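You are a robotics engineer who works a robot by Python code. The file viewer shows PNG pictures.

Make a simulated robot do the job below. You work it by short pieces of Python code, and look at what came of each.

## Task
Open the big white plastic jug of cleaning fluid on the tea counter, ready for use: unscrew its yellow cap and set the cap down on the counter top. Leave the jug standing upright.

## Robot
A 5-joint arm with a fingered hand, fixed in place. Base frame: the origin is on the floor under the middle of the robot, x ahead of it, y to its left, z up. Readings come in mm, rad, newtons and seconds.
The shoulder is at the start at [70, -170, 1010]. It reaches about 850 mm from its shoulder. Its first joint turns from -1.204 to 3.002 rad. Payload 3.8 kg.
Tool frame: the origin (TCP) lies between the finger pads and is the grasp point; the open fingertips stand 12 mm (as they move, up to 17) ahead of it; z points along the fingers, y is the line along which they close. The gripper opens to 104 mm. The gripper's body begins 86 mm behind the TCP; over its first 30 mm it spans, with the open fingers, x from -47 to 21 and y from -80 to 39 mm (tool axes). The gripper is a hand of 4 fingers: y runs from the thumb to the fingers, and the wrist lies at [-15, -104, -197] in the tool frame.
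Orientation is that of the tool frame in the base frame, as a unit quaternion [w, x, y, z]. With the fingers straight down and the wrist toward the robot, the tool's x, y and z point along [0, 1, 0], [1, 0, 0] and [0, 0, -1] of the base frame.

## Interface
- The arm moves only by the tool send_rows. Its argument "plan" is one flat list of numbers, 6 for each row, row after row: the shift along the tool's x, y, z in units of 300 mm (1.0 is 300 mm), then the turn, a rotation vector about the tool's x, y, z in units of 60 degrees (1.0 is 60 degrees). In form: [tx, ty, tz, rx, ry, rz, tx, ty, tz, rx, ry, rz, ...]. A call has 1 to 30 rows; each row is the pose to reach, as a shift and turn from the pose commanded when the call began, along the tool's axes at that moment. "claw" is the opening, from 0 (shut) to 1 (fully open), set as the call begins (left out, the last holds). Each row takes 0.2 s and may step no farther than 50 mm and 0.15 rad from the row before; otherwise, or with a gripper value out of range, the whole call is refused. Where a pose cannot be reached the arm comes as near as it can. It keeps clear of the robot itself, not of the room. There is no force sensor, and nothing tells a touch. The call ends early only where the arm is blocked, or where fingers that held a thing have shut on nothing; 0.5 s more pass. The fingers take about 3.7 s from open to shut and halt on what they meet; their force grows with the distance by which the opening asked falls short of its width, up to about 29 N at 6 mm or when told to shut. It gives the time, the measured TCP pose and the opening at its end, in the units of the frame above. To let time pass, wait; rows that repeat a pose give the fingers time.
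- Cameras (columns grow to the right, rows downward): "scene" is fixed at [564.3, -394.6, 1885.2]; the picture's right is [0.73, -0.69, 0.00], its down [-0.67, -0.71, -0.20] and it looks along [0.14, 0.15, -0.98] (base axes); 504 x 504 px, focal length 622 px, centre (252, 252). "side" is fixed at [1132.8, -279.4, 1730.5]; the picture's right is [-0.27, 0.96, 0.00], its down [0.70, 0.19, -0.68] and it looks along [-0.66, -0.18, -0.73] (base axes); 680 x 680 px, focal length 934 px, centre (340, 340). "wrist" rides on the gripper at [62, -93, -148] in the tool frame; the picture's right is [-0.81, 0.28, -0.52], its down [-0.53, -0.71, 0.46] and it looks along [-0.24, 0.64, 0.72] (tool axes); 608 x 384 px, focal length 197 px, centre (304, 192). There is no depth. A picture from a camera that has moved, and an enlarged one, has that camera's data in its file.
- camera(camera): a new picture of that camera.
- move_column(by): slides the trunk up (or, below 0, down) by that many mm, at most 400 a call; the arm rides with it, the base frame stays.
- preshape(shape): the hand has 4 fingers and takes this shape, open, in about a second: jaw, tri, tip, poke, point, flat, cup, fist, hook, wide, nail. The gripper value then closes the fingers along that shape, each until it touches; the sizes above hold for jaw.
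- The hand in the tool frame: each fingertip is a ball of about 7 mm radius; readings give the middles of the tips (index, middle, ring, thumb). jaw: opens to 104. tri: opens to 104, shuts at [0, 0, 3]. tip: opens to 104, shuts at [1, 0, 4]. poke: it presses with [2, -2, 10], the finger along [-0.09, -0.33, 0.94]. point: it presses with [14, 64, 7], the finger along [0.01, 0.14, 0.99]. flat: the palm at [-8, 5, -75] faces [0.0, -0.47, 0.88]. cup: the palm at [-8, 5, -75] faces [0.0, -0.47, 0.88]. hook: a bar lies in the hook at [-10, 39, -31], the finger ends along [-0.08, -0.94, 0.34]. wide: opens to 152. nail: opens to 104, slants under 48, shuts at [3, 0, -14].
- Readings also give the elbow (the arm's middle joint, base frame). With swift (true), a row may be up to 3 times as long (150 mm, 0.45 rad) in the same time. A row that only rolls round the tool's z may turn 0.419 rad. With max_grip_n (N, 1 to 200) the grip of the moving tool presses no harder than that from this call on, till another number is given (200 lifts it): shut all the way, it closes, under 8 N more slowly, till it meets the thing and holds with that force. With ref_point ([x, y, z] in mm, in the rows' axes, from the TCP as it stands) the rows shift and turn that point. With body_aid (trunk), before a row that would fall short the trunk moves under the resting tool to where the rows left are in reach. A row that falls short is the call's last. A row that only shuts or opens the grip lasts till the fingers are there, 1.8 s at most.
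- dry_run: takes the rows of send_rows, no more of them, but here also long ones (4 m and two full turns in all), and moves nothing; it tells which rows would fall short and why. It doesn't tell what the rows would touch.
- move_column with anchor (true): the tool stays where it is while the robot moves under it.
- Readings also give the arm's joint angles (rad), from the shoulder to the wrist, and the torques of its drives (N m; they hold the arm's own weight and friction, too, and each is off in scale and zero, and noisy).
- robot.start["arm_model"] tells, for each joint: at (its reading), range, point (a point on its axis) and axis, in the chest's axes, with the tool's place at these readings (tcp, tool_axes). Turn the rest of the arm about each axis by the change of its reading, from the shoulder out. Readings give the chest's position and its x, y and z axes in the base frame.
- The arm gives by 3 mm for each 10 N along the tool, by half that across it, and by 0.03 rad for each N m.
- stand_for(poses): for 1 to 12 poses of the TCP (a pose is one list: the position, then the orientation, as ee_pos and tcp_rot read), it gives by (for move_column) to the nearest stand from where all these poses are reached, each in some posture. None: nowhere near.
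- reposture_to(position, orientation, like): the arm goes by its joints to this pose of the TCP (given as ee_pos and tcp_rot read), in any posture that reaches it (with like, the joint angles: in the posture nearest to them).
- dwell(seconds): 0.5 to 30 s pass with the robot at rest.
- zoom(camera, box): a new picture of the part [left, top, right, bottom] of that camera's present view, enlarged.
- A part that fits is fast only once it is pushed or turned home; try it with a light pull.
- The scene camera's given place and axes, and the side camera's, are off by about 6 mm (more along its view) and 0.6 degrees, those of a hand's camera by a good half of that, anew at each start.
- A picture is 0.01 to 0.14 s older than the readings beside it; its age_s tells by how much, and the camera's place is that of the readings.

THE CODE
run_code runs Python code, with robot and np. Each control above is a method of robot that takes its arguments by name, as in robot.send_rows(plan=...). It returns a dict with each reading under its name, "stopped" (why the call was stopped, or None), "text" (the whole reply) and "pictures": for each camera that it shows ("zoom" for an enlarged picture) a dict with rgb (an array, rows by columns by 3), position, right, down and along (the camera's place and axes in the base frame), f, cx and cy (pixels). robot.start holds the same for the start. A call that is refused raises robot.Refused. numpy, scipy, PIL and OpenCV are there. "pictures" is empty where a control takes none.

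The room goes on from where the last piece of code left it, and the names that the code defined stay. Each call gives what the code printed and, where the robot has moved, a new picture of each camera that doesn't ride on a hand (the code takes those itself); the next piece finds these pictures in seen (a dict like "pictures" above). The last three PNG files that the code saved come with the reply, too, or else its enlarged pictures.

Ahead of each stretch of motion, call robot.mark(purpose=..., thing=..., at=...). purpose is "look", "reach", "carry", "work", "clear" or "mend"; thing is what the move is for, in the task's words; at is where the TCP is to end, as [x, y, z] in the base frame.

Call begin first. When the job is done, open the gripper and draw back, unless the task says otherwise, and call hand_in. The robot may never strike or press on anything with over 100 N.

Request:
begin()

```text
The code runs in /workdir/runs/start0.
time: 0.0
ee_pos: [596.4, -56.0, 1261.6]
tcp_rot: [0.0, 0.707, 0.707, 0.0]
finger_gap: 103.8
shape: jaw
fingertips: [[5.7, 58.0, 2.3], [-11.2, 58.4, 4.6], [-28.2, 58.6, 0.3], [-0.4, -59.3, 1.3]]
joint angles: [2.217, -0.159, 0.0, 0.374, 0.0, -1.944, 0.159]
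joint torques: [15.04, 1.28, 1.17, 4.22, 0.06, 0.69, -0.14]
elbow: [319.5, -114.8, 1236.9]
trunk travel left (down, up): [-463.0, 477.0]
chest position: [-0.5, 0.0, 1009.2]
chest axes: [[1.0, 0.0, -0.0001], [0.0, 1.0, 0.0001], [0.0001, -0.0001, 1.0]]
at 0 s; pictures: scene, side
```

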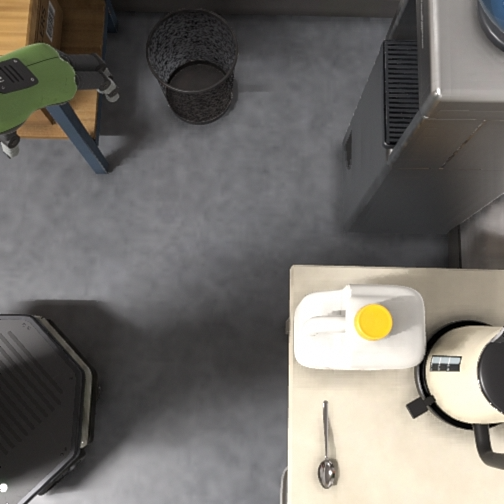

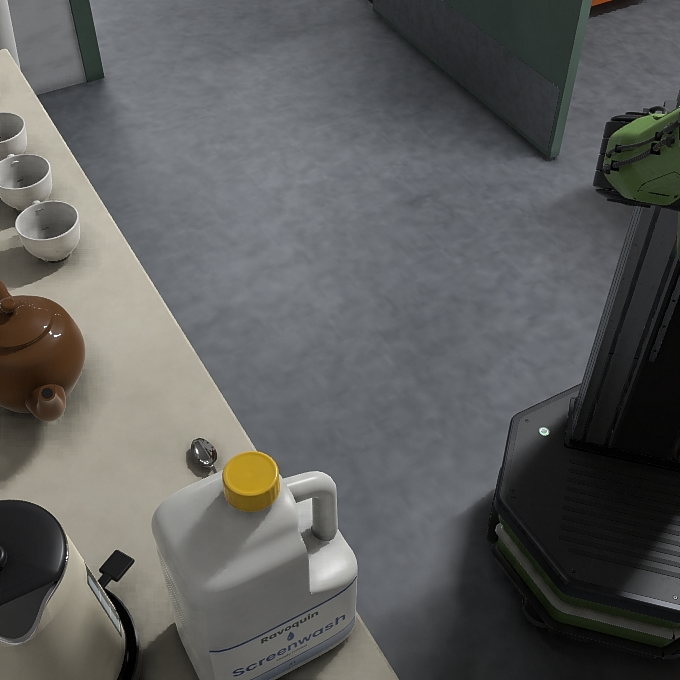

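```python
s=robot.start
for k,v in s.items():
    if k!='pictures': print(k,':',v)
for k,p in s['pictures'].items():
    print(k,{a:b for a,b in p.items() if a!='rgb'})
from PIL import Image
z1=robot.zoom(camera='scene',box=[280,250,450,420])
z2=robot.zoom(camera='side',box=[130,420,390,680])
w=robot.camera(camera='wrist')
print(z1['text'],z2['text'],w['text'])
Image.fromarray(z1['pictures']['zoom']['rgb']).save('z1.png')
Image.fromarray(z2['pictures']['zoom']['rgb']).save('z2.png')
Image.fromarray(w['pictures']['wrist']['rgb']).save('w.png')
```

```text
stopped : None
text : time: 0.0
ee_pos: [596.4, -56.0, 1261.6]
tcp_rot: [0.0, 0.707, 0.707, 0.0]
finger_gap: 103.8
shape: jaw
fingertips: [[5.7, 58.0, 2.3], [-11.2, 58.4, 4.6], [-28.2, 58.6, 0.3], [-0.4, -59.3, 1.3]]
joint angles: [2.217, -0.159, 0.0, 0.374, 0.0, -1.944, 0.159]
joint torques: [15.04, 1.28, 1.17, 4.22, 0.06, 0.69, -0.14]
elbow: [319.5, -114.8, 1236.9]
trunk travel left (down, up): [-463.0, 477.0]
chest position: [-0.5, 0.0, 1009.2]
chest axes: [[1.0, 0.0, -0.0001], [0.0, 1.0, 0.0001], [0.0001, -0.0001, 1.0]]
time : 0.0
ee_pos : [596.4, -56.0, 1261.6]
tcp_rot : [0.0, 0.707, 0.707, 0.0]
finger_gap : 103.8
shape : jaw
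fingertips : [[5.7, 58.0, 2.3], [-11.2, 58.4, 4.6], [-28.2, 58.6, 0.3], [-0.4, -59.3, 1.3]]
joint angles : [2.217, -0.159, 0.0, 0.374, 0.0, -1.944, 0.159]
joint torques : [15.04, 1.28, 1.17, 4.22, 0.06, 0.69, -0.14]
elbow : [319.5, -114.8, 1236.9]
trunk travel left (down, up) : [-463.0, 477.0]
chest position : [-0.5, 0.0, 1009.2]
chest axes : [[1.0, 0.0, -0.0001], [0.0, 1.0, 0.0001], [0.0001, -0.0001, 1.0]]
arm_model : {'at': [2.21587, -0.15952, 0.0, 0.37367, 0.0, -1.94377, 0.1597], 'range': [[-1.15192, 2.96706], [-0.40143, 2.56563], [0.0, 0.0], [0.03491, 2.51327], [0.0, 0.0], [-2.00713, 2.00713], [-3.00197, 3.00197]], 'point': [[69.9, -100.3, 0.1], [69.9, -169.5, 0.1], [150.3, -153.3, 60.6], [320.0, -115.5, 225.3], [391.8, -100.4, 286.3], [491.1, -71.9, 449.1], [524.2, -71.9, 405.1]], 'axis': [[0.0, -1.0, 0.0001], [0.6013, -0.0001, -0.799], [0.0, 0.0, 0.0], [0.1269, -0.9873, 0.0956], [0.0, 0.0, 0.0], [0.1269, -0.9873, 0.0956], [0.6019, 0.0, -0.7986]], 'slides': [False, False, False, False, False, False, False], 'tcp': [595.5, -56.9, 251.8], 'tool_axes': [[0.0001, 1.0, 0.0001], [1.0, -0.0001, 0.0001], [0.0001, 0.0001, -1.0]]}
scene {'position': array([ 564.3, -394.6, 1885.2]), 'right': array([ 0.726 , -0.6877,  0.    ]), 'down': array([-0.6734, -0.711 , -0.2025]), 'along': array([ 0.1393,  0.147 , -0.9793]), 'f': 621.6, 'cx': 252.0, 'cy': 252.0, 'age_s': 0.083}
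wrist {'position': array([ 502.9,    4.6, 1408.8]), 'right': array([ 0.2738, -0.811 ,  0.517 ]), 'down': array([-0.7144, -0.5313, -0.4552]), 'along': array([ 0.6439, -0.2448, -0.7249]), 'f': 196.7, 'cx': 304.0, 'cy': 192.0, 'age_s': 0.093}
side {'position': array([1132.8, -279.4, 1730.5]), 'right': array([-0.2655,  0.9641,  0.    ]), 'down': array([ 0.7045,  0.194 , -0.6827]), 'along': array([-0.6582, -0.1813, -0.7307]), 'f': 934.1, 'cx': 340.0, 'cy': 340.0, 'age_s': 0.09}
2.96 times; it has an f, cx and cy of its own 2.62 times; it has an f, cx and cy of its own taken
at 0 s; pictures: z1.png, z2.png, w.png
```

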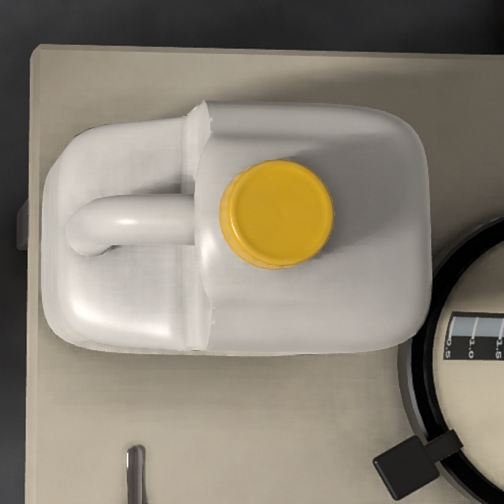

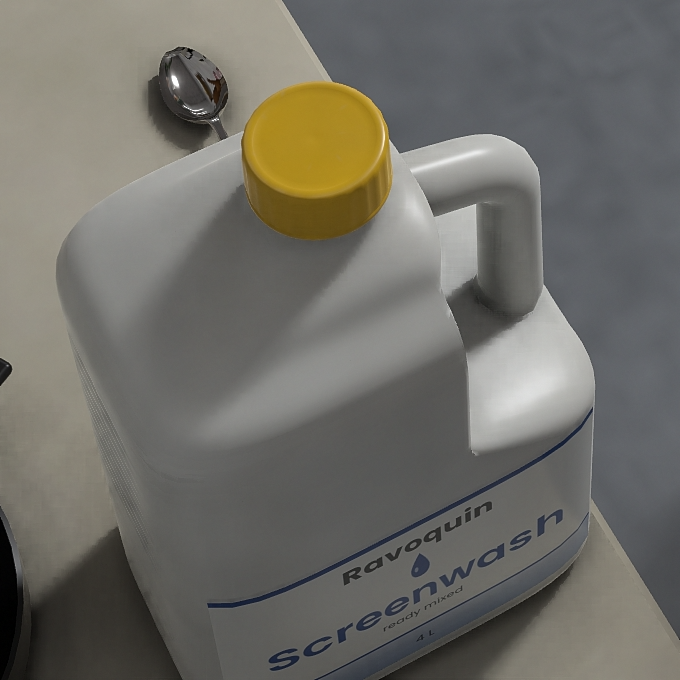

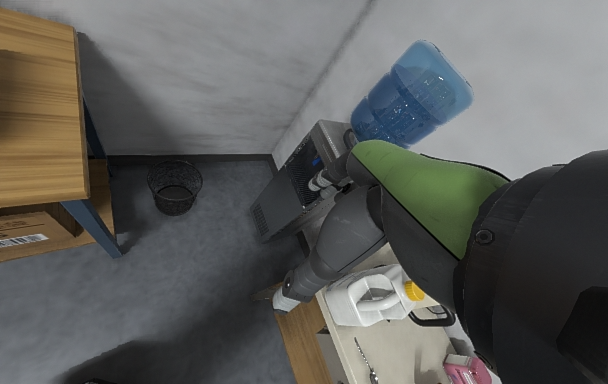

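```python
import cv2
from scipy.optimize import least_squares
from scipy.spatial.transform import Rotation as R
def ray(p,u,v):
    d=p['along']+p['right']*(u-p['cx'])/p['f']+p['down']*(v-p['cy'])/p['f']
    return np.array(p['position'],float),d/np.linalg.norm(d)
def proj(p,X):
    d=np.asarray(X,float)-p['position']
    z=d@p['along']
    return np.stack([p['cx']+p['f']*(d@p['right'])/z,p['cy']+p['f']*(d@p['down'])/z],-1)
def tri(*obs):
    A=np.zeros((3,3));b=np.zeros(3);rs=[]
    for p,u,v in obs:
        o,d=ray(p,u,v);M=np.eye(3)-np.outer(d,d);A+=M;b+=M@o;rs.append((o,M))
    X=np.linalg.solve(A,b)
    return X,[np.linalg.norm(M@(X-o)) for o,M in rs]
def onz(p,u,v,z):
    o,d=ray(p,u,v);return o+d*(z-o[2])/d[2]
S=s['pictures']['scene'];D=s['pictures']['side'];W=w['pictures']['wrist']
Z1=z1['pictures']['zoom'];Z2=z2['pictures']['zoom']
print('cap top',tri((Z1,282,211),(Z2,315,139)))
print('spoon',tri((S,328,473),(D,202,454)))
zc1=robot.zoom(camera='scene',box=[332,280,416,364])['pictures']['zoom']
zc2=robot.zoom(camera='side',box=[195,425,309,539])['pictures']['zoom']
zc3=robot.zoom(camera='wrist',box=[300,240,500,384])['pictures']['zoom']
for n,p in (('a',zc1),('b',zc2),('c',zc3)):
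    Image.fromarray(p['rgb']).save(n+'.png');print(p['rgb'].shape,p['f'],p['cx'],p['cy'])
```

```text
cap top (array([ 728.94731918, -456.45016497, 1104.8709878 ]), [np.float64(8.930760402786765), np.float64(8.930760402786595)])
spoon (array([ 556.17891187, -591.85596164,  852.65991685]), [np.float64(11.034744586892778), np.float64(11.034744586892678)])
(504, 504, 3) 3729.8 -480.0 -168.0
(680, 680, 3) 5572.1 864.9 -507.0
(384, 608, 3) 524.6 48.0 -128.0
at 0 s; pictures: a.png, b.png, c.png
```

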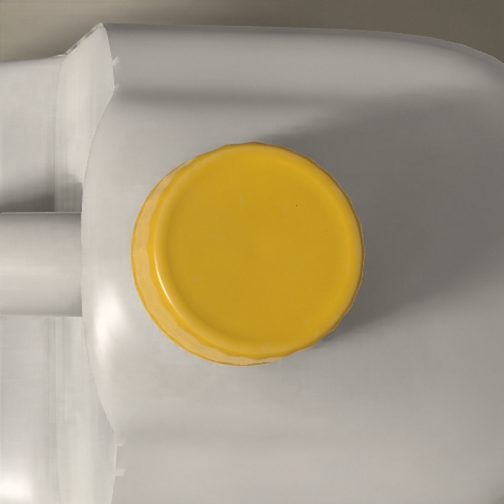

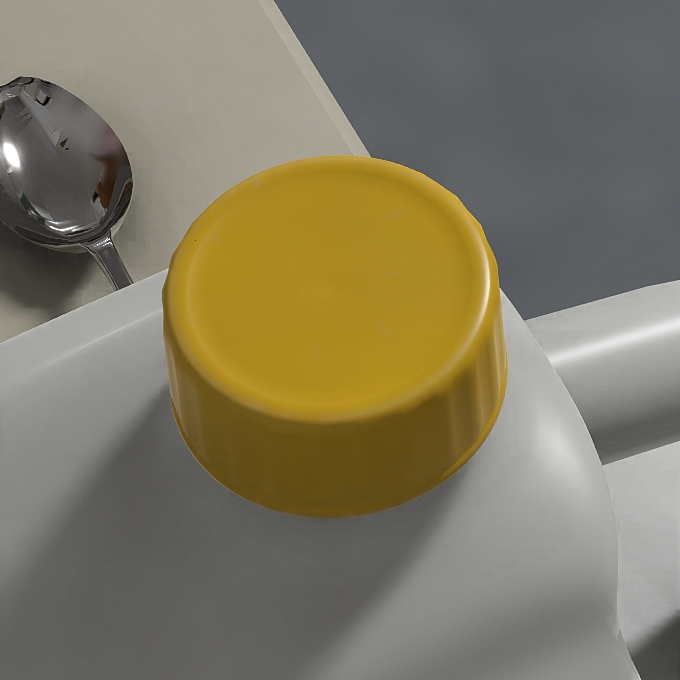

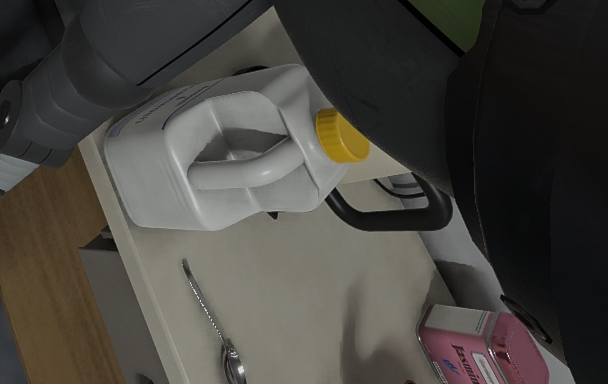

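```python
am=s['arm_model']
q_at=np.array(am['at']);PT=np.array(am['point']);AX=np.array(am['axis']);RG=np.array(am['range'])
JI=[0,1,3,5,6]
def fk(q5,h,full=False):
    Rm=np.eye(3);t=np.zeros(3);pts=[]
    for j,q in zip(JI,q5):
        pts.append(Rm@PT[j]+t+np.array([-0.5,0,h]))
        r=R.from_rotvec(AX[j]/np.linalg.norm(AX[j])*(q-q_at[j])).as_matrix()
        t=t+Rm@(PT[j]-r@PT[j]);Rm=Rm@r
    p=Rm@np.array(am['tcp'])+t+np.array([-0.5,0,h]);Ro=Rm@np.array(am['tool_axes']).T
    return (p,Ro,pts) if full else (p,Ro)
R0=np.array([[0,1,0],[1,0,0],[0,0,-1.]]).T
def Rz(a): return R.from_euler('z',a,degrees=True).as_matrix()
def Rx(a): return R.from_euler('x',a,degrees=True).as_matrix()
def Ry(a): return R.from_euler('y',a,degrees=True).as_matrix()
def quat(M):
    x,y,z,w_=R.from_matrix(M).as_quat();return [w_,x,y,z]
def q2m(q): return R.from_quat([q[1],q[2],q[3],q[0]]).as_matrix()
lo=np.r_[RG[JI,0],(1009-463)/300];hi=np.r_[RG[JI,1],(1009+477)/300]
def ik(p,M,x0):
    def f(x):
        pp,MM=fk(x[:5],x[5]*300)
        return np.r_[pp-p,300*R.from_matrix(MM@M.T).as_rotvec()]
    r=least_squares(f,np.clip(x0,lo+1e-4,hi-1e-4),bounds=(lo,hi),max_nfev=60)
    return r.x,np.linalg.norm(r.fun)
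rng=np.random.default_rng(0)
def ikall(p,M,n=8):
    out=[]
    for i in range(n):
        x,e=ik(p,M,rng.uniform(lo,hi))
        if e<1 and not any(np.abs(x-o).max()<0.02 for o in out): out.append(x)
    return out
C=np.array([729,-456,1095.])
np.set_printoptions(precision=2,suppress=True,linewidth=150)
import time
t0=time.time()
for yaw in range(-150,121,15):
    o=ikall(C,Rz(yaw)@R0,6)
    print(yaw,[(x[:5].round(2).tolist(),round(x[5]*300)) for x in o])
print(time.time()-t0)
```

```text
-150 []
-135 []
-120 []
-105 []
-90 []
-75 []
-60 []
-45 []
-30 [([1.38, 0.43, 0.55, -1.31, 0.13], 1242), ([1.33, 0.41, 0.07, -0.78, 0.16], 1410)]
-15 []
0 []
15 []
30 []
45 []
60 []
75 []
90 []
105 []
120 []
6.892794847488403
at 0 s; pictures: none, as the robot has not moved
```

```python
SH=np.array([69.4,-169.5,0.1])
TA=np.array(am['tool_axes']).T
wr_t=TA.T@(PT[5]-np.array(am['tcp']));ra_t=TA.T@AX[6]
print(wr_t,ra_t,np.linalg.norm(PT[3]-PT[1]),np.linalg.norm(PT[5]-PT[3]))
p,M,pts=fk([0,0,0,0,0],0,True);print(p,M,np.array(pts))
p,M,pts=fk([np.pi/2,0,0,0,0],0,True);print(p,M,np.array(pts))
for yaw in (-40,-30,-23,-15,-5):
    r=robot.stand_for(poses=[list(C)+quat(Rz(yaw)@R0)]);print(yaw,r['text'])
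```

```text
[ -14.99 -104.38 -197.31] [-0.   0.6  0.8] 340.8534142413715 285.0659748198652
[  34.03 -154.62 -843.39] [[-0.   0.8 -0.6]
 [ 1.  -0.  -0. ]
 [-0.  -0.6 -0.8]] [[  69.4  -100.3     0.1 ]
 [  69.39 -169.5     0.11]
 [  98.97 -169.49 -339.46]
 [  69.39 -169.59 -622.98]
 [  69.35 -169.59 -678.04]]
[ 912.89 -154.54  -35.26] [[ 0.   0.6  0.8]
 [ 1.   0.  -0. ]
 [-0.   0.8 -0.6]] [[  69.4  -100.3     0.1 ]
 [  69.4  -169.5     0.1 ]
 [ 408.96 -169.46   29.68]
 [ 692.49 -169.53    0.1 ]
 [ 747.55 -169.52    0.06]]
-40 by: None
-30 by: None
-23 by: None
-15 by: None
-5 by: None
at 0 s; pictures: scene, side
```

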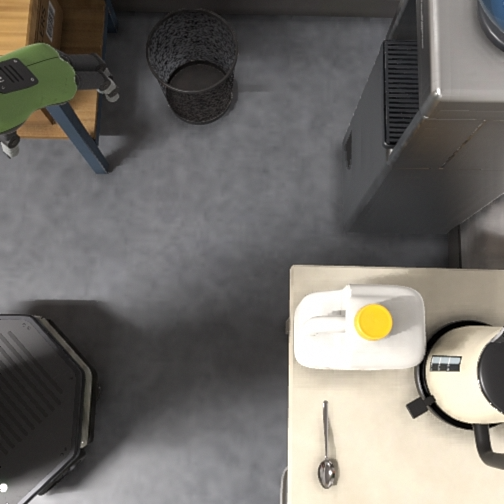

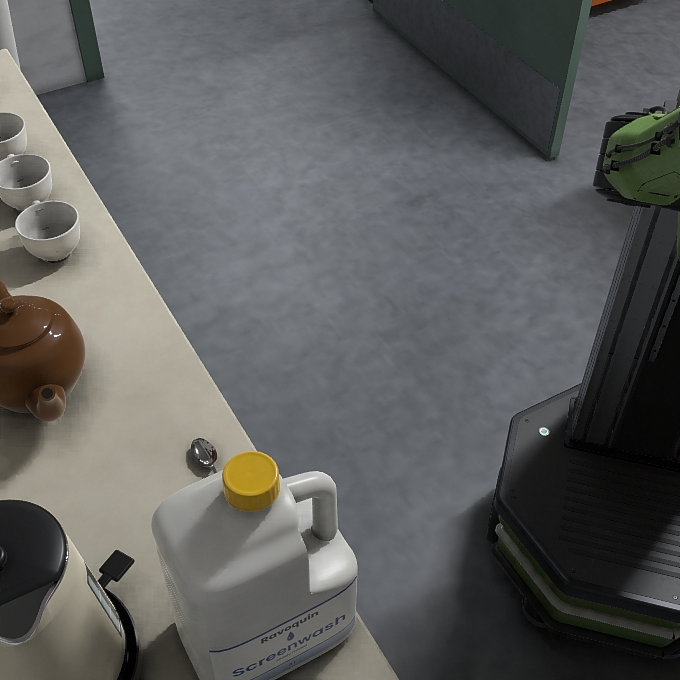

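```python
L1,OF,L2=339.56,29.58,283.53
HS=np.arange(560,1480,2.0)
def ikh(p,M):
    Wp=p+M@wr_t;a=M@ra_t
    d=Wp-np.stack([np.full_like(HS,69.4),np.full_like(HS,-169.5),HS+0.1],1)
    n=np.cross(d,a);n/=np.linalg.norm(n,axis=1)[:,None]
    out=[]
    for sg in (1,-1):
      nn=n*sg
      for s1 in (1,-1):
        q1=s1*np.arccos(np.clip(-nn[:,1],-1,1))
        q0=np.arctan2(-nn[:,0]*s1,nn[:,2]*s1)
        u=np.stack([np.cos(q1)*np.sin(q0),-np.sin(q1),-np.cos(q1)*np.cos(q0)],1);o=np.stack([np.cos(q0),0*q0,np.sin(q0)],1)
        e=d-L1*u-OF*o
        f=np.linalg.norm(e,axis=1)-np.hypot(L2,OF)
        ok=(q1>RG[1,0])&(q1<RG[1,1])&(q0>RG[0,0])&(q0<RG[0,1])
        for i in np.where(ok[:-1]&ok[1:]&(f[:-1]*f[1:]<0))[0]:
            t=f[i]/(f[i]-f[i+1]);I=lambda v:v[i]*(1-t)+v[i+1]*t
            uu,oo,ee,n_=I(u),I(o),I(e),I(nn)
            q3=np.arctan2(ee@oo,ee@uu)+np.arctan2(OF,L2)
            q5=np.arctan2(a@oo,a@uu)-q3;q5=(q5+np.pi)%(2*np.pi)-np.pi
            x0=-n_;q6=np.arctan2(np.cross(x0,M[:,0])@a,x0@M[:,0])
            if 0.19<q3<RG[3,1] and abs(q5)<2.0 and abs(q6)<3: out.append(np.array([I(q0),I(q1),q3,q5,q6,I(HS)]))
    return out
print(ikh(C,Rz(-30)@R0))
def ori(yaw,al,be): return Rz(yaw)@R0@Rx(al)@Ry(be)
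t0=time.time()
for al in (0,-10,-20,-30):
  for be in (-60,-45,-30,-15,0,15,30,45,60):
    ys=[(y,ikh(C,ori(y,al,be))) for y in range(-180,180,4)]
    ys=[(y,o) for y,o in ys if o]
    if ys: print(al,be,'z',ori(0,al,be)[:,2],'yaw',ys[0][0],ys[-1][0],len(ys)*4,'h',[round(o[0][5]) for y,o in ys[::3]],'q3max',round(max(o[0][2] for y,o in ys),2))
print(time.time()-t0)
```

```text
[array([   1.38,    0.43,    0.55,   -1.31,    0.13, 1242.29])]
0 -60 z [ 0.   -0.87 -0.5 ] yaw 24 32 12 h [1081] q3max 1.23
0 -45 z [ 0.   -0.71 -0.71] yaw 16 28 16 h [1173, 957] q3max 1.11
0 -30 z [ 0.   -0.5  -0.87] yaw 4 16 16 h [1259, 1055] q3max 0.9
0 -15 z [ 0.   -0.26 -0.97] yaw -12 0 16 h [1297, 1144] q3max 0.65
0 0 z [ 0.  0. -1.] yaw -32 -24 12 h [1281] q3max 0.59
0 15 z [ 0.    0.26 -0.97] yaw -52 -40 16 h [1217, 1112] q3max 0.77
0 30 z [ 0.    0.5  -0.87] yaw -68 -52 20 h [1179, 1031] q3max 1.03
0 45 z [ 0.    0.71 -0.71] yaw -76 -52 28 h [1101, 1305, 1109] q3max 1.19
0 60 z [ 0.    0.87 -0.5 ] yaw -80 -60 24 h [1023, 1187] q3max 1.36
-10 -60 z [ 0.09 -0.87 -0.49] yaw 24 32 12 h [953] q3max 1.07
-10 -45 z [ 0.12 -0.71 -0.7 ] yaw 12 24 16 h [1189, 907] q3max 1.25
-10 -30 z [ 0.15 -0.5  -0.85] yaw 0 12 16 h [1229, 984] q3max 1.1
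-10 -15 z [ 0.17 -0.26 -0.95] yaw -12 -4 12 h [1149] q3max 0.87
-10 0 z [ 0.17  0.   -0.98] yaw -32 -20 16 h [1220, 1055] q3max 0.93
-10 15 z [ 0.17  0.26 -0.95] yaw -48 -36 16 h [1168, 1023] q3max 0.99
-10 30 z [ 0.15  0.5  -0.85] yaw -60 -40 24 h [1087, 956] q3max 1.12
-10 45 z [ 0.12  0.71 -0.7 ] yaw -72 -48 28 h [1111, 1253, 1019] q3max 1.31
-10 60 z [ 0.09  0.87 -0.49] yaw -76 -60 20 h [979, 1105] q3max 1.42
-20 -60 z [ 0.17 -0.87 -0.47] yaw 20 28 12 h [1034] q3max 1.36
-20 -45 z [ 0.24 -0.71 -0.66] yaw 12 20 12 h [1016] q3max 1.16
-20 -30 z [ 0.3  -0.5  -0.81] yaw 0 8 12 h [1076] q3max 1.12
-20 -15 z [ 0.33 -0.26 -0.91] yaw -16 -4 16 h [1192, 957] q3max 1.17
-20 0 z [ 0.34  0.   -0.94] yaw -28 -16 16 h [1084, 961] q3max 1.0
-20 15 z [ 0.33  0.26 -0.91] yaw -44 -24 20 h [1094, 942] q3max 1.1
-20 30 z [ 0.3   0.5  -0.81] yaw -56 -44 16 h [1040, 895] q3max 1.27
-20 45 z [ 0.24  0.71 -0.66] yaw -68 -48 24 h [1077, 1164] q3max 1.37
-20 60 z [ 0.17  0.87 -0.47] yaw -72 -60 16 h [899, 985] q3max 1.46
-30 -60 z [ 0.25 -0.87 -0.43] yaw 20 28 12 h [953] q3max 1.44
-30 -45 z [ 0.35 -0.71 -0.61] yaw 12 16 8 h [927] q3max 1.19
-30 -30 z [ 0.43 -0.5  -0.75] yaw 0 8 12 h [984] q3max 1.1
-30 -15 z [ 0.48 -0.26 -0.84] yaw -16 -4 16 h [1143, 882] q3max 1.3
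-30 0 z [ 0.5   0.   -0.87] yaw -28 -12 20 h [1049, 1173] q3max 1.28
-30 15 z [ 0.48  0.26 -0.84] yaw -40 -24 20 h [996, 1135] q3max 1.32
-30 30 z [ 0.43  0.5  -0.75] yaw -52 -44 12 h [961] q3max 1.37
-30 45 z [ 0.35  0.71 -0.61] yaw -64 -48 20 h [973, 1041] q3max 1.44
-30 60 z [ 0.25  0.87 -0.43] yaw -72 -64 12 h [914] q3max 1.48
2.0500519275665283
at 0 s; pictures: none, as the robot has not moved
```

```python
def ik5(p,al,be,h,x0):
    def f(x):
        pp,MM=fk(x[:5],h)
        return np.r_[pp-p,300*R.from_matrix(MM@ori(np.degrees(x[5]),al,be).T).as_rotvec()]
    r=least_squares(f,x0,bounds=(np.r_[lo[:2],0.19,lo[3:5],-4],np.r_[hi[:5],4]))
    return r.x,np.linalg.norm(r.fun)
for al in (0,-5):
 for h in (1009,1080,1150,1220,1290):
    row=[]
    for be in (60,45,30,15,0,-15,-30,-45,-60):
        x,e=ik5(C,al,be,h,np.array([1.4,0.4,0.8,-1.3,0,-0.4]))
        row.append((be,round(np.degrees(x[5])),round(float(x[2]),2),round(e)))
    print(al,h,row)
def rows_from(p0,M0,poses):
    out=[]
    for p,M in poses:
        out+=list(M0.T@(p-p0)/300)+list(R.from_matrix(M0.T@M).as_rotvec()/np.radians(60))
    return [float(v) for v in out]
P0=np.array(s['ee_pos']);M0=q2m(s['tcp_rot'])
poses=[]
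for be in (45,30,15,0,-15,-30,-45):
    x,e=ik5(C,0,be,1200,np.array([1.4,0.4,0.8,-1.3,0,-0.4]));poses.append(fk(x[:5],1009.2));print(x)
print(robot.dry_run(plan=rows_from(P0,M0,poses))['text'])
```

```text
0 1009 [(60, -80, 1.25, 0), (45, -71, 0.97, 0), (30, -51, 0.28, 3), (15, -36, 0.28, 31), (0, -15, 0.26, 45), (-15, 6, 0.23, 37), (-30, 20, 0.21, 13), (-45, 23, 0.75, 0), (-60, 26, 1.09, 0)]
0 1080 [(60, -81, 1.36, 0), (45, -75, 1.15, 0), (30, -62, 0.82, 0), (15, -38, 0.27, 8), (0, -17, 0.25, 22), (-15, 3, 0.22, 15), (-30, 13, 0.56, 0), (-45, 19, 0.97, 0), (-60, 24, 1.23, 0)]
0 1150 [(60, -82, 1.41, 0), (45, -77, 1.25, 0), (30, -67, 0.99, 0), (15, -47, 0.62, 0), (0, -21, 0.23, 5), (-15, -2, 0.33, 0), (-30, 8, 0.79, 0), (-45, 17, 1.08, 0), (-60, 23, 1.3, 0)]
0 1220 [(60, -81, 1.41, 0), (45, -78, 1.28, 0), (30, -69, 1.06, 0), (15, -52, 0.78, 0), (0, -28, 0.51, 0), (-15, -9, 0.6, 0), (-30, 5, 0.88, 0), (-45, 15, 1.13, 0), (-60, 23, 1.32, 0)]
0 1290 [(60, -79, 1.35, 0), (45, -78, 1.25, 0), (30, -71, 1.07, 0), (15, -55, 0.81, 0), (0, -32, 0.59, 0), (-15, -12, 0.65, 0), (-30, 4, 0.89, 0), (-45, 15, 1.12, 0), (-60, 24, 1.28, 0)]
-5 1009 [(60, -78, 1.29, 0), (45, -70, 1.05, 0), (30, -54, 0.64, 0), (15, -34, 0.27, 17), (0, -16, 0.25, 29), (-15, 3, 0.23, 22), (-30, 16, 0.21, 1), (-45, 19, 0.86, 0), (-60, 24, 1.15, 0)]
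-5 1080 [(60, -80, 1.39, 0), (45, -73, 1.21, 0), (30, -61, 0.94, 0), (15, -41, 0.55, 0), (0, -18, 0.24, 6), (-15, 0, 0.22, 0), (-30, 8, 0.76, 0), (-45, 16, 1.05, 0), (-60, 22, 1.28, 0)]
-5 1150 [(60, -80, 1.44, 0), (45, -75, 1.29, 0), (30, -64, 1.08, 0), (15, -47, 0.82, 0), (0, -27, 0.62, 0), (-15, -9, 0.69, 0), (-30, 4, 0.92, 0), (-45, 14, 1.16, 0), (-60, 22, 1.34, 0)]
-5 1220 [(60, -79, 1.42, 0), (45, -75, 1.32, 0), (30, -66, 1.14, 0), (15, -51, 0.93, 0), (0, -31, 0.77, 0), (-15, -13, 0.81, 0), (-30, 2, 0.99, 0), (-45, 13, 1.19, 0), (-60, 22, 1.35, 0)]
-5 1290 [(60, -77, 1.36, 0), (45, -75, 1.28, 0), (30, -67, 1.13, 0), (15, -53, 0.94, 0), (0, -34, 0.8, 0), (-15, -14, 0.83, 0), (-30, 1, 1.0, 0), (-45, 14, 1.18, 0), (-60, 24, 1.31, 0)]
[ 0.98  0.5   1.28 -1.37  1.36 -1.37]
[ 1.16  0.47  1.05 -1.46  1.02 -1.2 ]
[ 1.35  0.45  0.75 -1.43  0.57 -0.89]
[ 1.51  0.43  0.44 -1.31  0.04 -0.46]
[ 1.45  0.41  0.56 -1.33 -0.34 -0.13]
[ 1.28  0.4   0.86 -1.36 -0.61  0.1 ]
[ 1.11  0.4   1.12 -1.31 -0.82  0.27]
would fall short: row 1, 2, 3, 4, 5 (row 1: joint 4 at its end (1 is at the shoulder); short by 542.0 mm and 1.518 rad; another posture of the arm reaches the last pose; with body_aid the robot looks for a place from which the rows are in reach)
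fingertips at the last pose, as now bent (base frame): [[783.0, -439.0, 898.0], [788.0, -451.0, 910.0], [790.0, -460.0, 924.0], [672.0, -474.0, 903.0]]
at 0 s; pictures: scene, side
```

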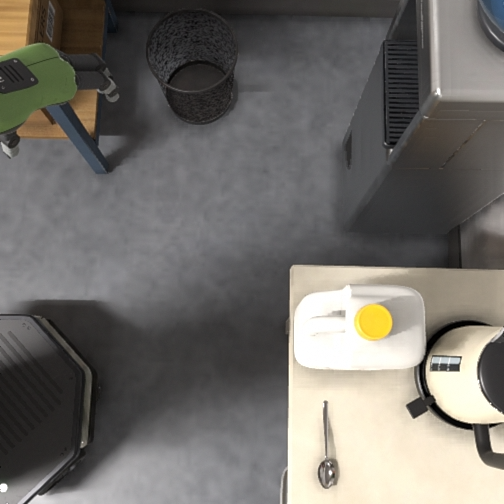

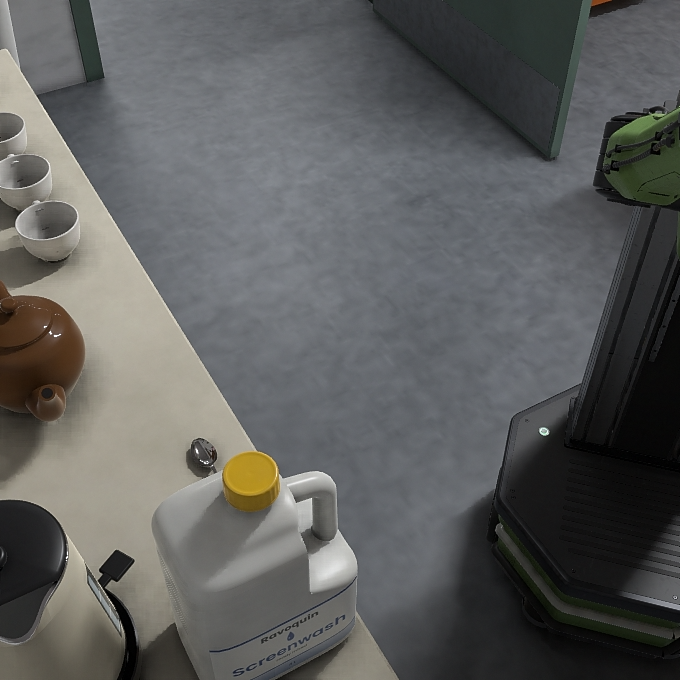

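```python
qs=q_at[JI]
st=[ik5(C,-4,be,1240,np.array([1.4,0.4,0.8,-1.3,0,-0.4]))[0] for be in np.linspace(40,-40,15)]
path=[qs+(st[0][:5]-qs)*t for t in np.linspace(0,1,16)[1:]]+[x[:5] for x in st[1:]]
print(np.array(st))
r=robot.dry_run(plan=rows_from(P0,M0,[fk(q,1009.2) for q in path]));print(r['text'])
# handle elbow, counter edge
print('handle bend',tri((Z1,100,220),(Z2,492,150)),tri((Z1,100,220),(Z2,492,150),(zc3,258,172)))
print('cap top 3 cams',tri((zc1,258,249),(zc2,330,287),(zc3,351,137)))
print('scene+wrist',tri((zc1,258,249),(zc3,351,137)),'side+wrist',tri((zc2,330,287),(zc3,351,137)))
print('spoon end',tri((S,325.5,402),(zc3,184,261)))
for z in (850,):
    print('corner',onz(S,290,266,z),onz(S,287,500,z),onz(S,500,269,z),'side edge',onz(D,398,679,z),onz(D,8,50,z))
    print('cups',onz(D,50,245,z),'teapot',onz(D,20,360,z+60),onz(D,47,398,z+110),'kettle',onz(S,470,375,z))
a=robot.zoom(camera='scene',box=[252,252,504,504])['pictures']['zoom'];Image.fromarray(a['rgb']).save('a.png')
b=robot.zoom(camera='side',box=[0,280,400,680])['pictures']['zoom'];Image.fromarray(b['rgb']).save('b.png')
A0,B0=a,b
```

```text
[[ 0.92  0.49  1.26 -1.3   1.25 -1.29]
 [ 0.98  0.48  1.19 -1.35  1.13 -1.23]
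 [ 1.04  0.47  1.11 -1.37  1.   -1.16]
 [ 1.1   0.46  1.03 -1.39  0.85 -1.06]
 [ 1.16  0.46  0.94 -1.39  0.69 -0.95]
 [ 1.21  0.45  0.86 -1.38  0.53 -0.83]
 [ 1.25  0.44  0.79 -1.36  0.35 -0.69]
 [ 1.28  0.43  0.75 -1.35  0.18 -0.55]
 [ 1.29  0.42  0.74 -1.33  0.02 -0.42]
 [ 1.27  0.42  0.76 -1.33 -0.12 -0.29]
 [ 1.24  0.41  0.81 -1.32 -0.25 -0.18]
 [ 1.2   0.41  0.88 -1.32 -0.37 -0.08]
 [ 1.15  0.4   0.96 -1.3  -0.47  0.02]
 [ 1.1   0.4   1.04 -1.28 -0.57  0.1 ]
 [ 1.04  0.41  1.12 -1.25 -0.65  0.18]]
every row is in reach
fingertips at the last pose, as now bent (base frame): [[785.0, -444.0, 862.0], [788.0, -457.0, 873.0], [789.0, -468.0, 887.0], [671.0, -469.0, 859.0]]
handle bend (array([ 678.97, -410.64, 1047.32]), [np.float64(13.237130966242647), np.float64(13.237130966242706)]) (array([ 673.7 , -412.14, 1037.83]), [np.float64(14.590252120783191), np.float64(13.506690244162314), np.float64(6.014052568417066)])
cap top 3 cams (array([ 722.11, -459.97, 1096.49]), [np.float64(12.719250984843425), np.float64(8.525540113709289), np.float64(9.529358499417466)])
scene+wrist (array([ 717.32, -450.72, 1104.12]), [np.float64(9.115657041082764), np.float64(9.115657041083018)]) side+wrist (array([ 718.48, -471.68, 1088.65]), [np.float64(1.8148643218179756), np.float64(1.8148643218178442)])
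spoon end (array([ 620.36, -501.93,  853.94]), [np.float64(6.857500149947543), np.float64(6.857500149947599)])
corner [ 741.61 -301.01  850.  ] [ 477.89 -565.87  850.  ] [ 995.83 -548.92  850.  ] side edge [ 755.74 -325.32  850.  ] [ -195.47 -1270.98   850.  ]
cups [ 270.74 -945.62  850.  ] teapot [ 524.94 -838.01  910.  ] [ 603.4  -749.48  960.  ] kettle [ 829.01 -633.12  850.  ]
at 0 s; pictures: scene, side, a.png, b.png
```

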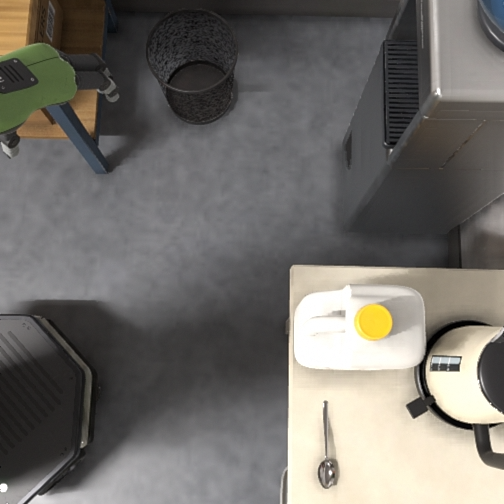

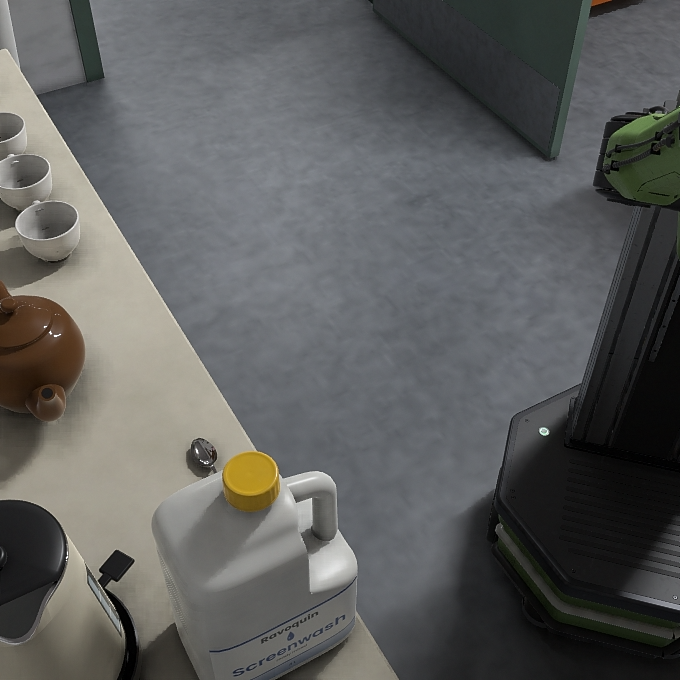

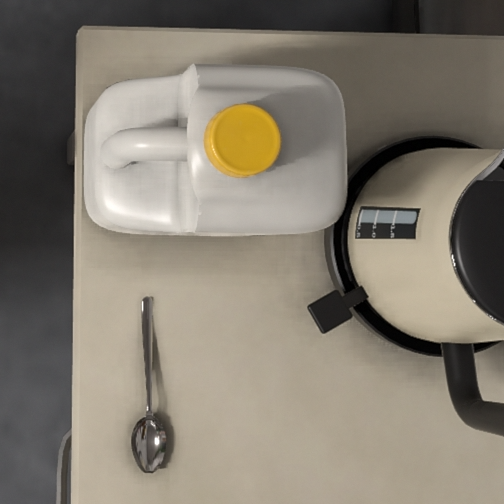

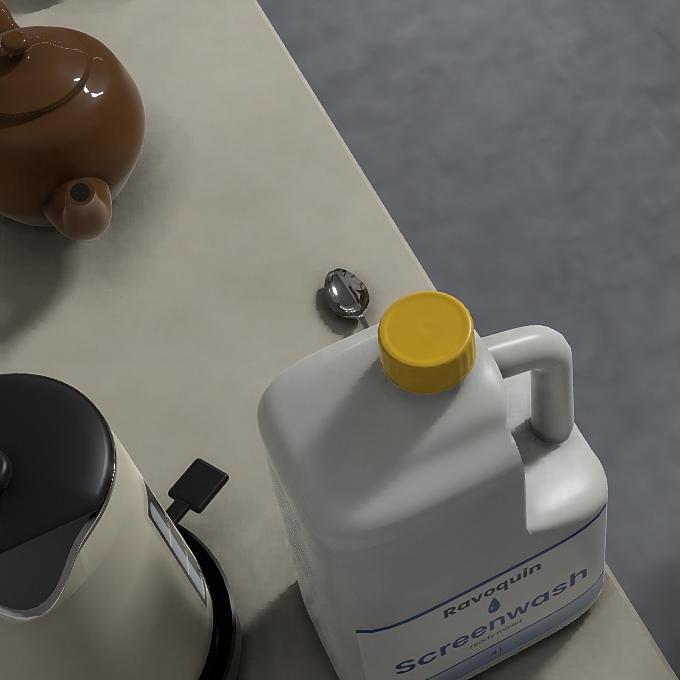

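```python
robot.mark(purpose='reach',thing='yellow cap of the jug',at=[722,-462,1090])
r=robot.preshape(shape='tip');print(r['text'])
r=robot.move_column(by=225);print(r['text'])
last=r
w1=robot.camera(camera='wrist')['pictures']['wrist']
Image.fromarray(w1['rgb']).resize((1216,768)).save('w.png')
def q5of(r): return np.array(r['joint angles'])[JI]
print(fk(q5of(r),r['chest position'][2]))
```

```text
time: 0.9
ee_pos: [596.4, -56.1, 1261.7]
tcp_rot: [0.0, 0.707, 0.707, 0.0]
finger_gap: 103.4
shape: tip
fingertips: [[0.1, 58.0, 2.7], [-8.3, -4.3, -43.3], [-24.8, -6.5, -51.3], [-0.4, -59.3, 1.3]]
joint angles: [2.217, -0.159, 0.0, 0.374, 0.0, -1.943, 0.161]
joint torques: [14.93, 1.35, 1.23, 4.33, 0.07, 0.62, -0.14]
elbow: [319.5, -114.8, 1236.9]
trunk travel left (down, up): [-463.0, 477.0]
chest position: [-0.6, 0.0, 1009.2]
chest axes: [[1.0, 0.0, 0.0], [0.0, 1.0, 0.0001], [0.0, -0.0001, 1.0]]
time: 4.0
ee_pos: [596.6, -57.2, 1487.4]
tcp_rot: [0.0, 0.707, 0.707, 0.0]
finger_gap: 104.2
shape: tip
fingertips: [[0.5, 57.5, 1.6], [-9.0, -4.2, -47.0], [-25.1, -6.5, -55.3], [0.2, -60.4, 2.1]]
joint angles: [2.217, -0.159, 0.0, 0.374, 0.0, -1.943, 0.161]
joint torques: [15.17, 1.7, 1.2, 3.7, 0.06, 0.65, -0.13]
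elbow: [319.6, -115.0, 1462.2]
trunk travel left (down, up): [-688.0, 252.0]
chest position: [-0.4, 0.1, 1235.4]
chest axes: [[1.0, 0.0, 0.0003], [0.0, 1.0, 0.0001], [-0.0003, -0.0001, 1.0]]
(array([ 594.92,  -57.12, 1488.01]), array([[ 0.,  1.,  0.],
       [ 1., -0.,  0.],
       [ 0.,  0., -1.]]))
at 4 s; pictures: scene, side, w.png
```

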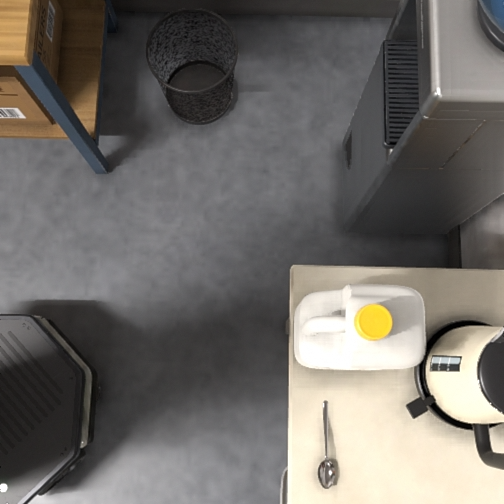

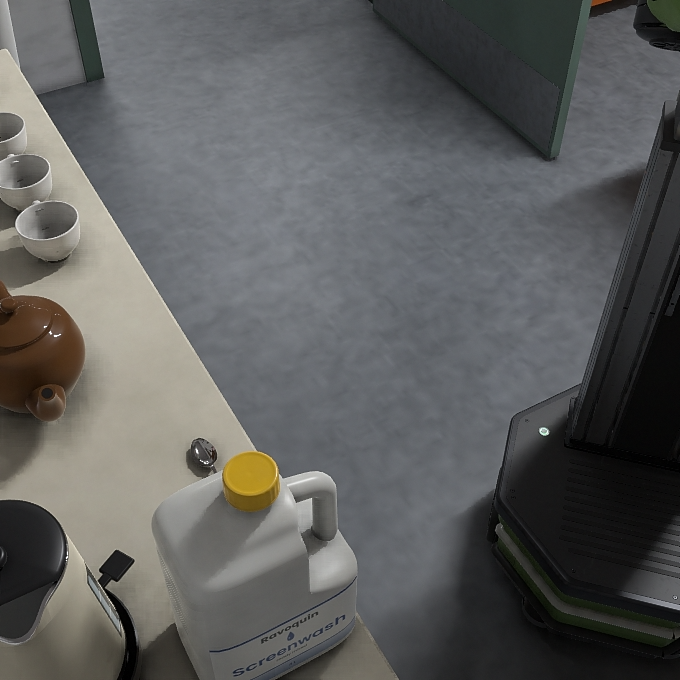

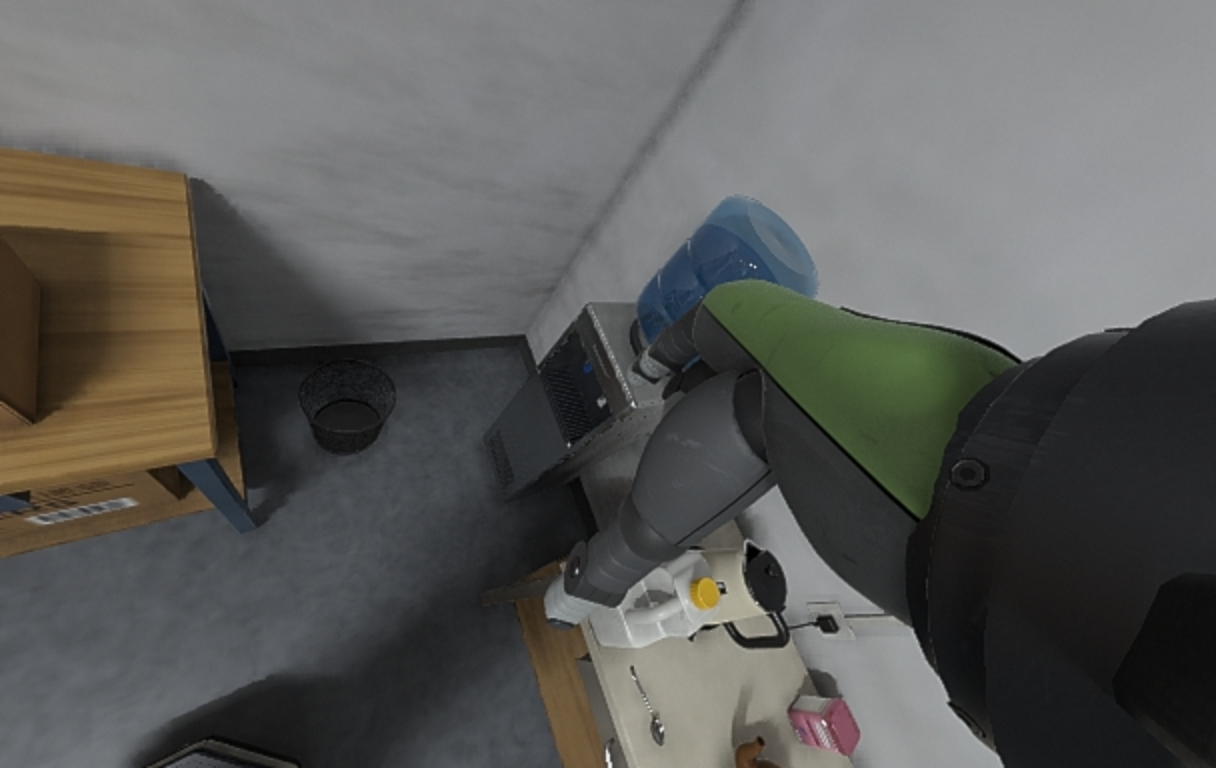

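```python
H=1235.0
cur_q=q_at[JI].copy()
cmd=fk(cur_q,H)
def go(qlist,claw=None,dry=False,**kw):
    global cmd,cur_q,last
    poses=[fk(q,H) for q in qlist]
    prev=cmd;ms=0;ma=0
    for p,M in poses:
        ms=max(ms,np.linalg.norm(p-prev[0]));ma=max(ma,R.from_matrix(M@prev[1].T).magnitude());prev=(p,M)
    plan=rows_from(cmd[0],cmd[1],poses)
    if dry:
        print('max step',round(ms,1),round(ma,3));t=robot.dry_run(plan=plan)['text'];print(t);return t.startswith('every') and ms<50 and ma<0.15
    if claw is not None: kw['claw']=claw
    r=robot.send_rows(plan=plan,**kw);last=r
    cmd=poses[-1];cur_q=np.array(qlist[-1])
    print('t',r['time'],'stopped',r['stopped'],'ee',r['ee_pos'],'err',np.array(r['ee_pos'])-cmd[0],'rot err deg',np.degrees(R.from_matrix(q2m(r['tcp_rot'])@cmd[1].T).as_rotvec()),'gap',r['finger_gap'],'tips',r['fingertips'][0],r['fingertips'][3],'chest',r['chest position'][2],'tq',r['joint torques'])
    return r
def ease(n,k=0.25):
    t=(np.arange(n)+.5)/n;v=np.minimum(1,np.minimum(t,1-t)/k);c=np.cumsum(v);return c/c[-1]
X0=np.array([1.2,0.45,0.9,-1.3,0.3,-0.6])
C=np.array([722,-461,1088.])
AL=-3
xh,e=ik5(C+[0,0,55],AL,35,H,X0);print(xh,e)
path=[cur_q+(xh[:5]-cur_q)*t for t in ease(22)]
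print(np.array([fk(q,H)[0] for q in path])[::2])
if go(path,dry=True):
    r=go(path,claw=0.68);print(r['text'])
def look(tag=None):
    a=robot.zoom(camera='scene',box=[312,255,438,381])['pictures']['zoom']
    b=robot.zoom(camera='side',box=[165,385,335,555])['pictures']['zoom']
    c=robot.zoom(camera='wrist',box=[170,160,440,330])['pictures']['zoom']
    for n,p in (('a',a),('b',b),('c',c)): Image.fromarray(p['rgb']).save(n+'.png')
    return a,b,c,last
V1=look()
```

```text
[ 1.08  0.5   1.2  -1.45  1.11 -1.25] 7.157032821735607e-13
[[ 597.33  -58.58 1485.36]
 [ 615.56  -72.45 1473.3 ]
 [ 649.58 -102.39 1446.55]
 [ 689.86 -148.01 1404.77]
 [ 721.04 -197.92 1358.77]
 [ 741.9  -250.79 1310.7 ]
 [ 751.92 -304.97 1263.07]
 [ 751.46 -358.52 1218.44]
 [ 741.74 -409.33 1179.12]
 [ 729.96 -443.32 1154.85]
 [ 722.92 -459.09 1144.25]]
max step 37.4 0.098
every row is in reach
fingertips at the last pose, as now bent (base frame): [[742.0, -516.0, 1145.0], [688.0, -466.0, 1176.0], [670.0, -469.0, 1173.0], [705.0, -404.0, 1138.0]]
t 8.9 stopped None ee [722.7, -461.5, 1143.2] err [ 0.7 -0.5  0.2] rot err deg [-0.11 -0.05  0.02] gap 73.3 tips [-0.1, 42.0, 3.9] [0.1, -43.7, 3.1] chest 1235.4 tq [16.8, 3.78, 1.21, 5.17, 0.05, 0.9, -0.19]
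time: 8.9
ee_pos: [722.7, -461.5, 1143.2]
tcp_rot: [-0.022, 0.94, 0.159, 0.301]
finger_gap: 73.3
shape: tip
fingertips: [[-0.1, 42.0, 3.9], [-9.0, -4.2, -47.0], [-25.1, -6.5, -55.3], [0.1, -43.7, 3.1]]
joint angles: [1.079, 0.497, 0.0, 1.201, 0.0, -1.45, 1.11]
joint torques: [16.8, 3.78, 1.21, 5.17, 0.05, 0.9, -0.19]
elbow: [346.9, -332.2, 1121.4]
joints allow a turn about the tool's z of: [0.0, 0.0]
trunk travel left (down, up): [-688.0, 252.0]
chest position: [-0.1, -0.2, 1235.4]
chest axes: [[1.0, 0.0, 0.0], [0.0, 1.0, 0.0003], [0.0, -0.0003, 1.0]]
at 9 s; pictures: scene, side, a.png, b.png, c.png
```

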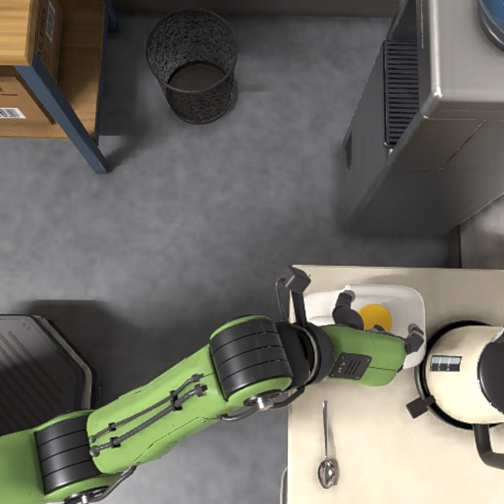

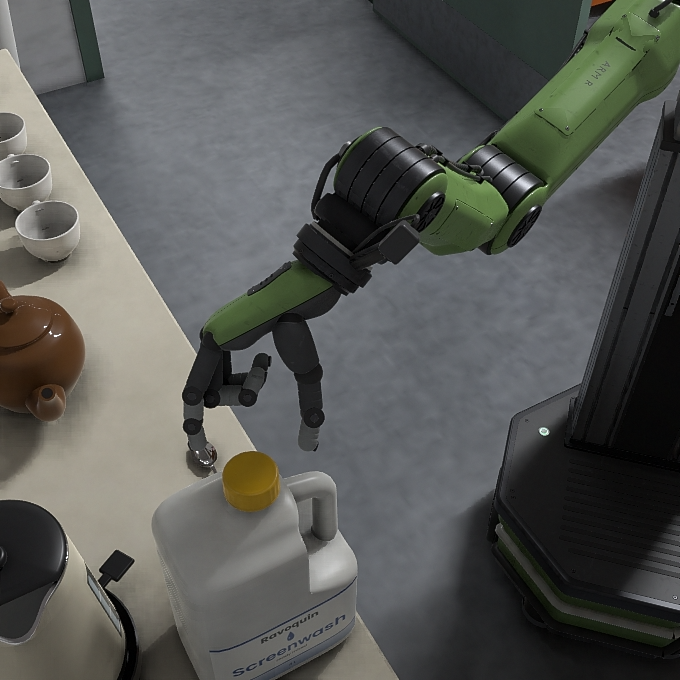

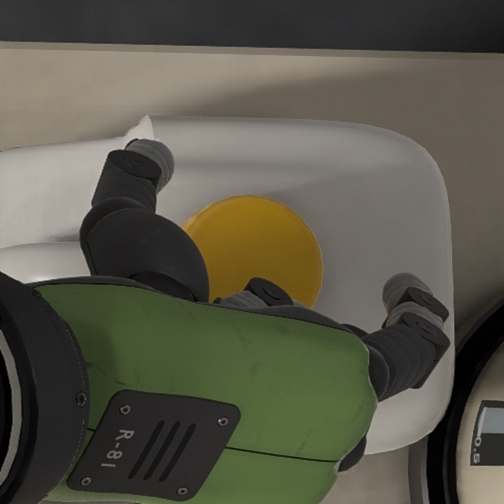

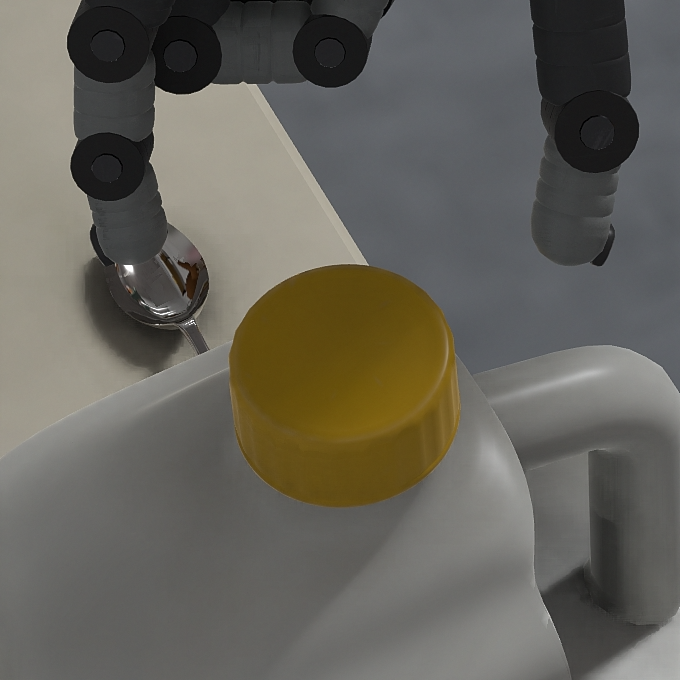

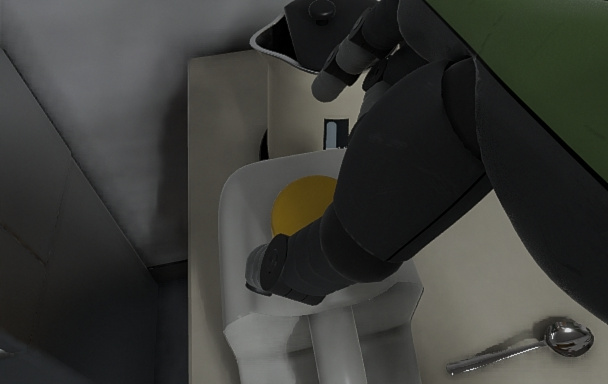

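```python
def tips_w(r,pose=None):
    p,M=(np.array(r['ee_pos']),q2m(r['tcp_rot'])) if pose is None else pose
    return [p+M@np.array(r['fingertips'][i]) for i in (0,3)]
pose1=(cmd[0]+[0.6,-0.2,0.1],cmd[1])
TI,TT=tips_w(last,pose1);print(TI,TT)
a=robot.zoom(camera='scene',box=[332,272,428,368])['pictures']['zoom']
b=robot.zoom(camera='side',box=[178,385,330,537])['pictures']['zoom']
c=robot.zoom(camera='wrist',box=[250,185,395,300])['pictures']['zoom']
def gam(im,g=0.55): return (255*(im/255.)**g).astype(np.uint8)
for n,p,k in (('a',a,2),('b',b,2),('c',c,2)):
    im=cv2.resize(gam(p['rgb']),None,fx=k,fy=k,interpolation=cv2.INTER_CUBIC)
    for X in (TI,TT):
        uv=proj(p,X)*k;rad=7*p['f']/((X-p['position'])@p['along'])*k
        cv2.circle(im,(int(uv[0]),int(uv[1])),int(rad),(255,0,0),1);print(n,uv,rad)
    Image.fromarray(im).save(n+'.png')
K1=(a,b,c)
```

```text
[ 737.8  -500.53 1142.05] [ 710.78 -419.29 1138.33]
a [922.29 755.92] 62.04875540483812
a [235.84 402.03] 61.068646394609644
b [209.26 519.68] 80.14056050538527
b [1190.23  504.04] 79.51184921895164
c [536.88  86.56] 43.148891853955924
c [361.84 607.21] 58.54366066384996
at 9 s; pictures: a.png, b.png, c.png
```

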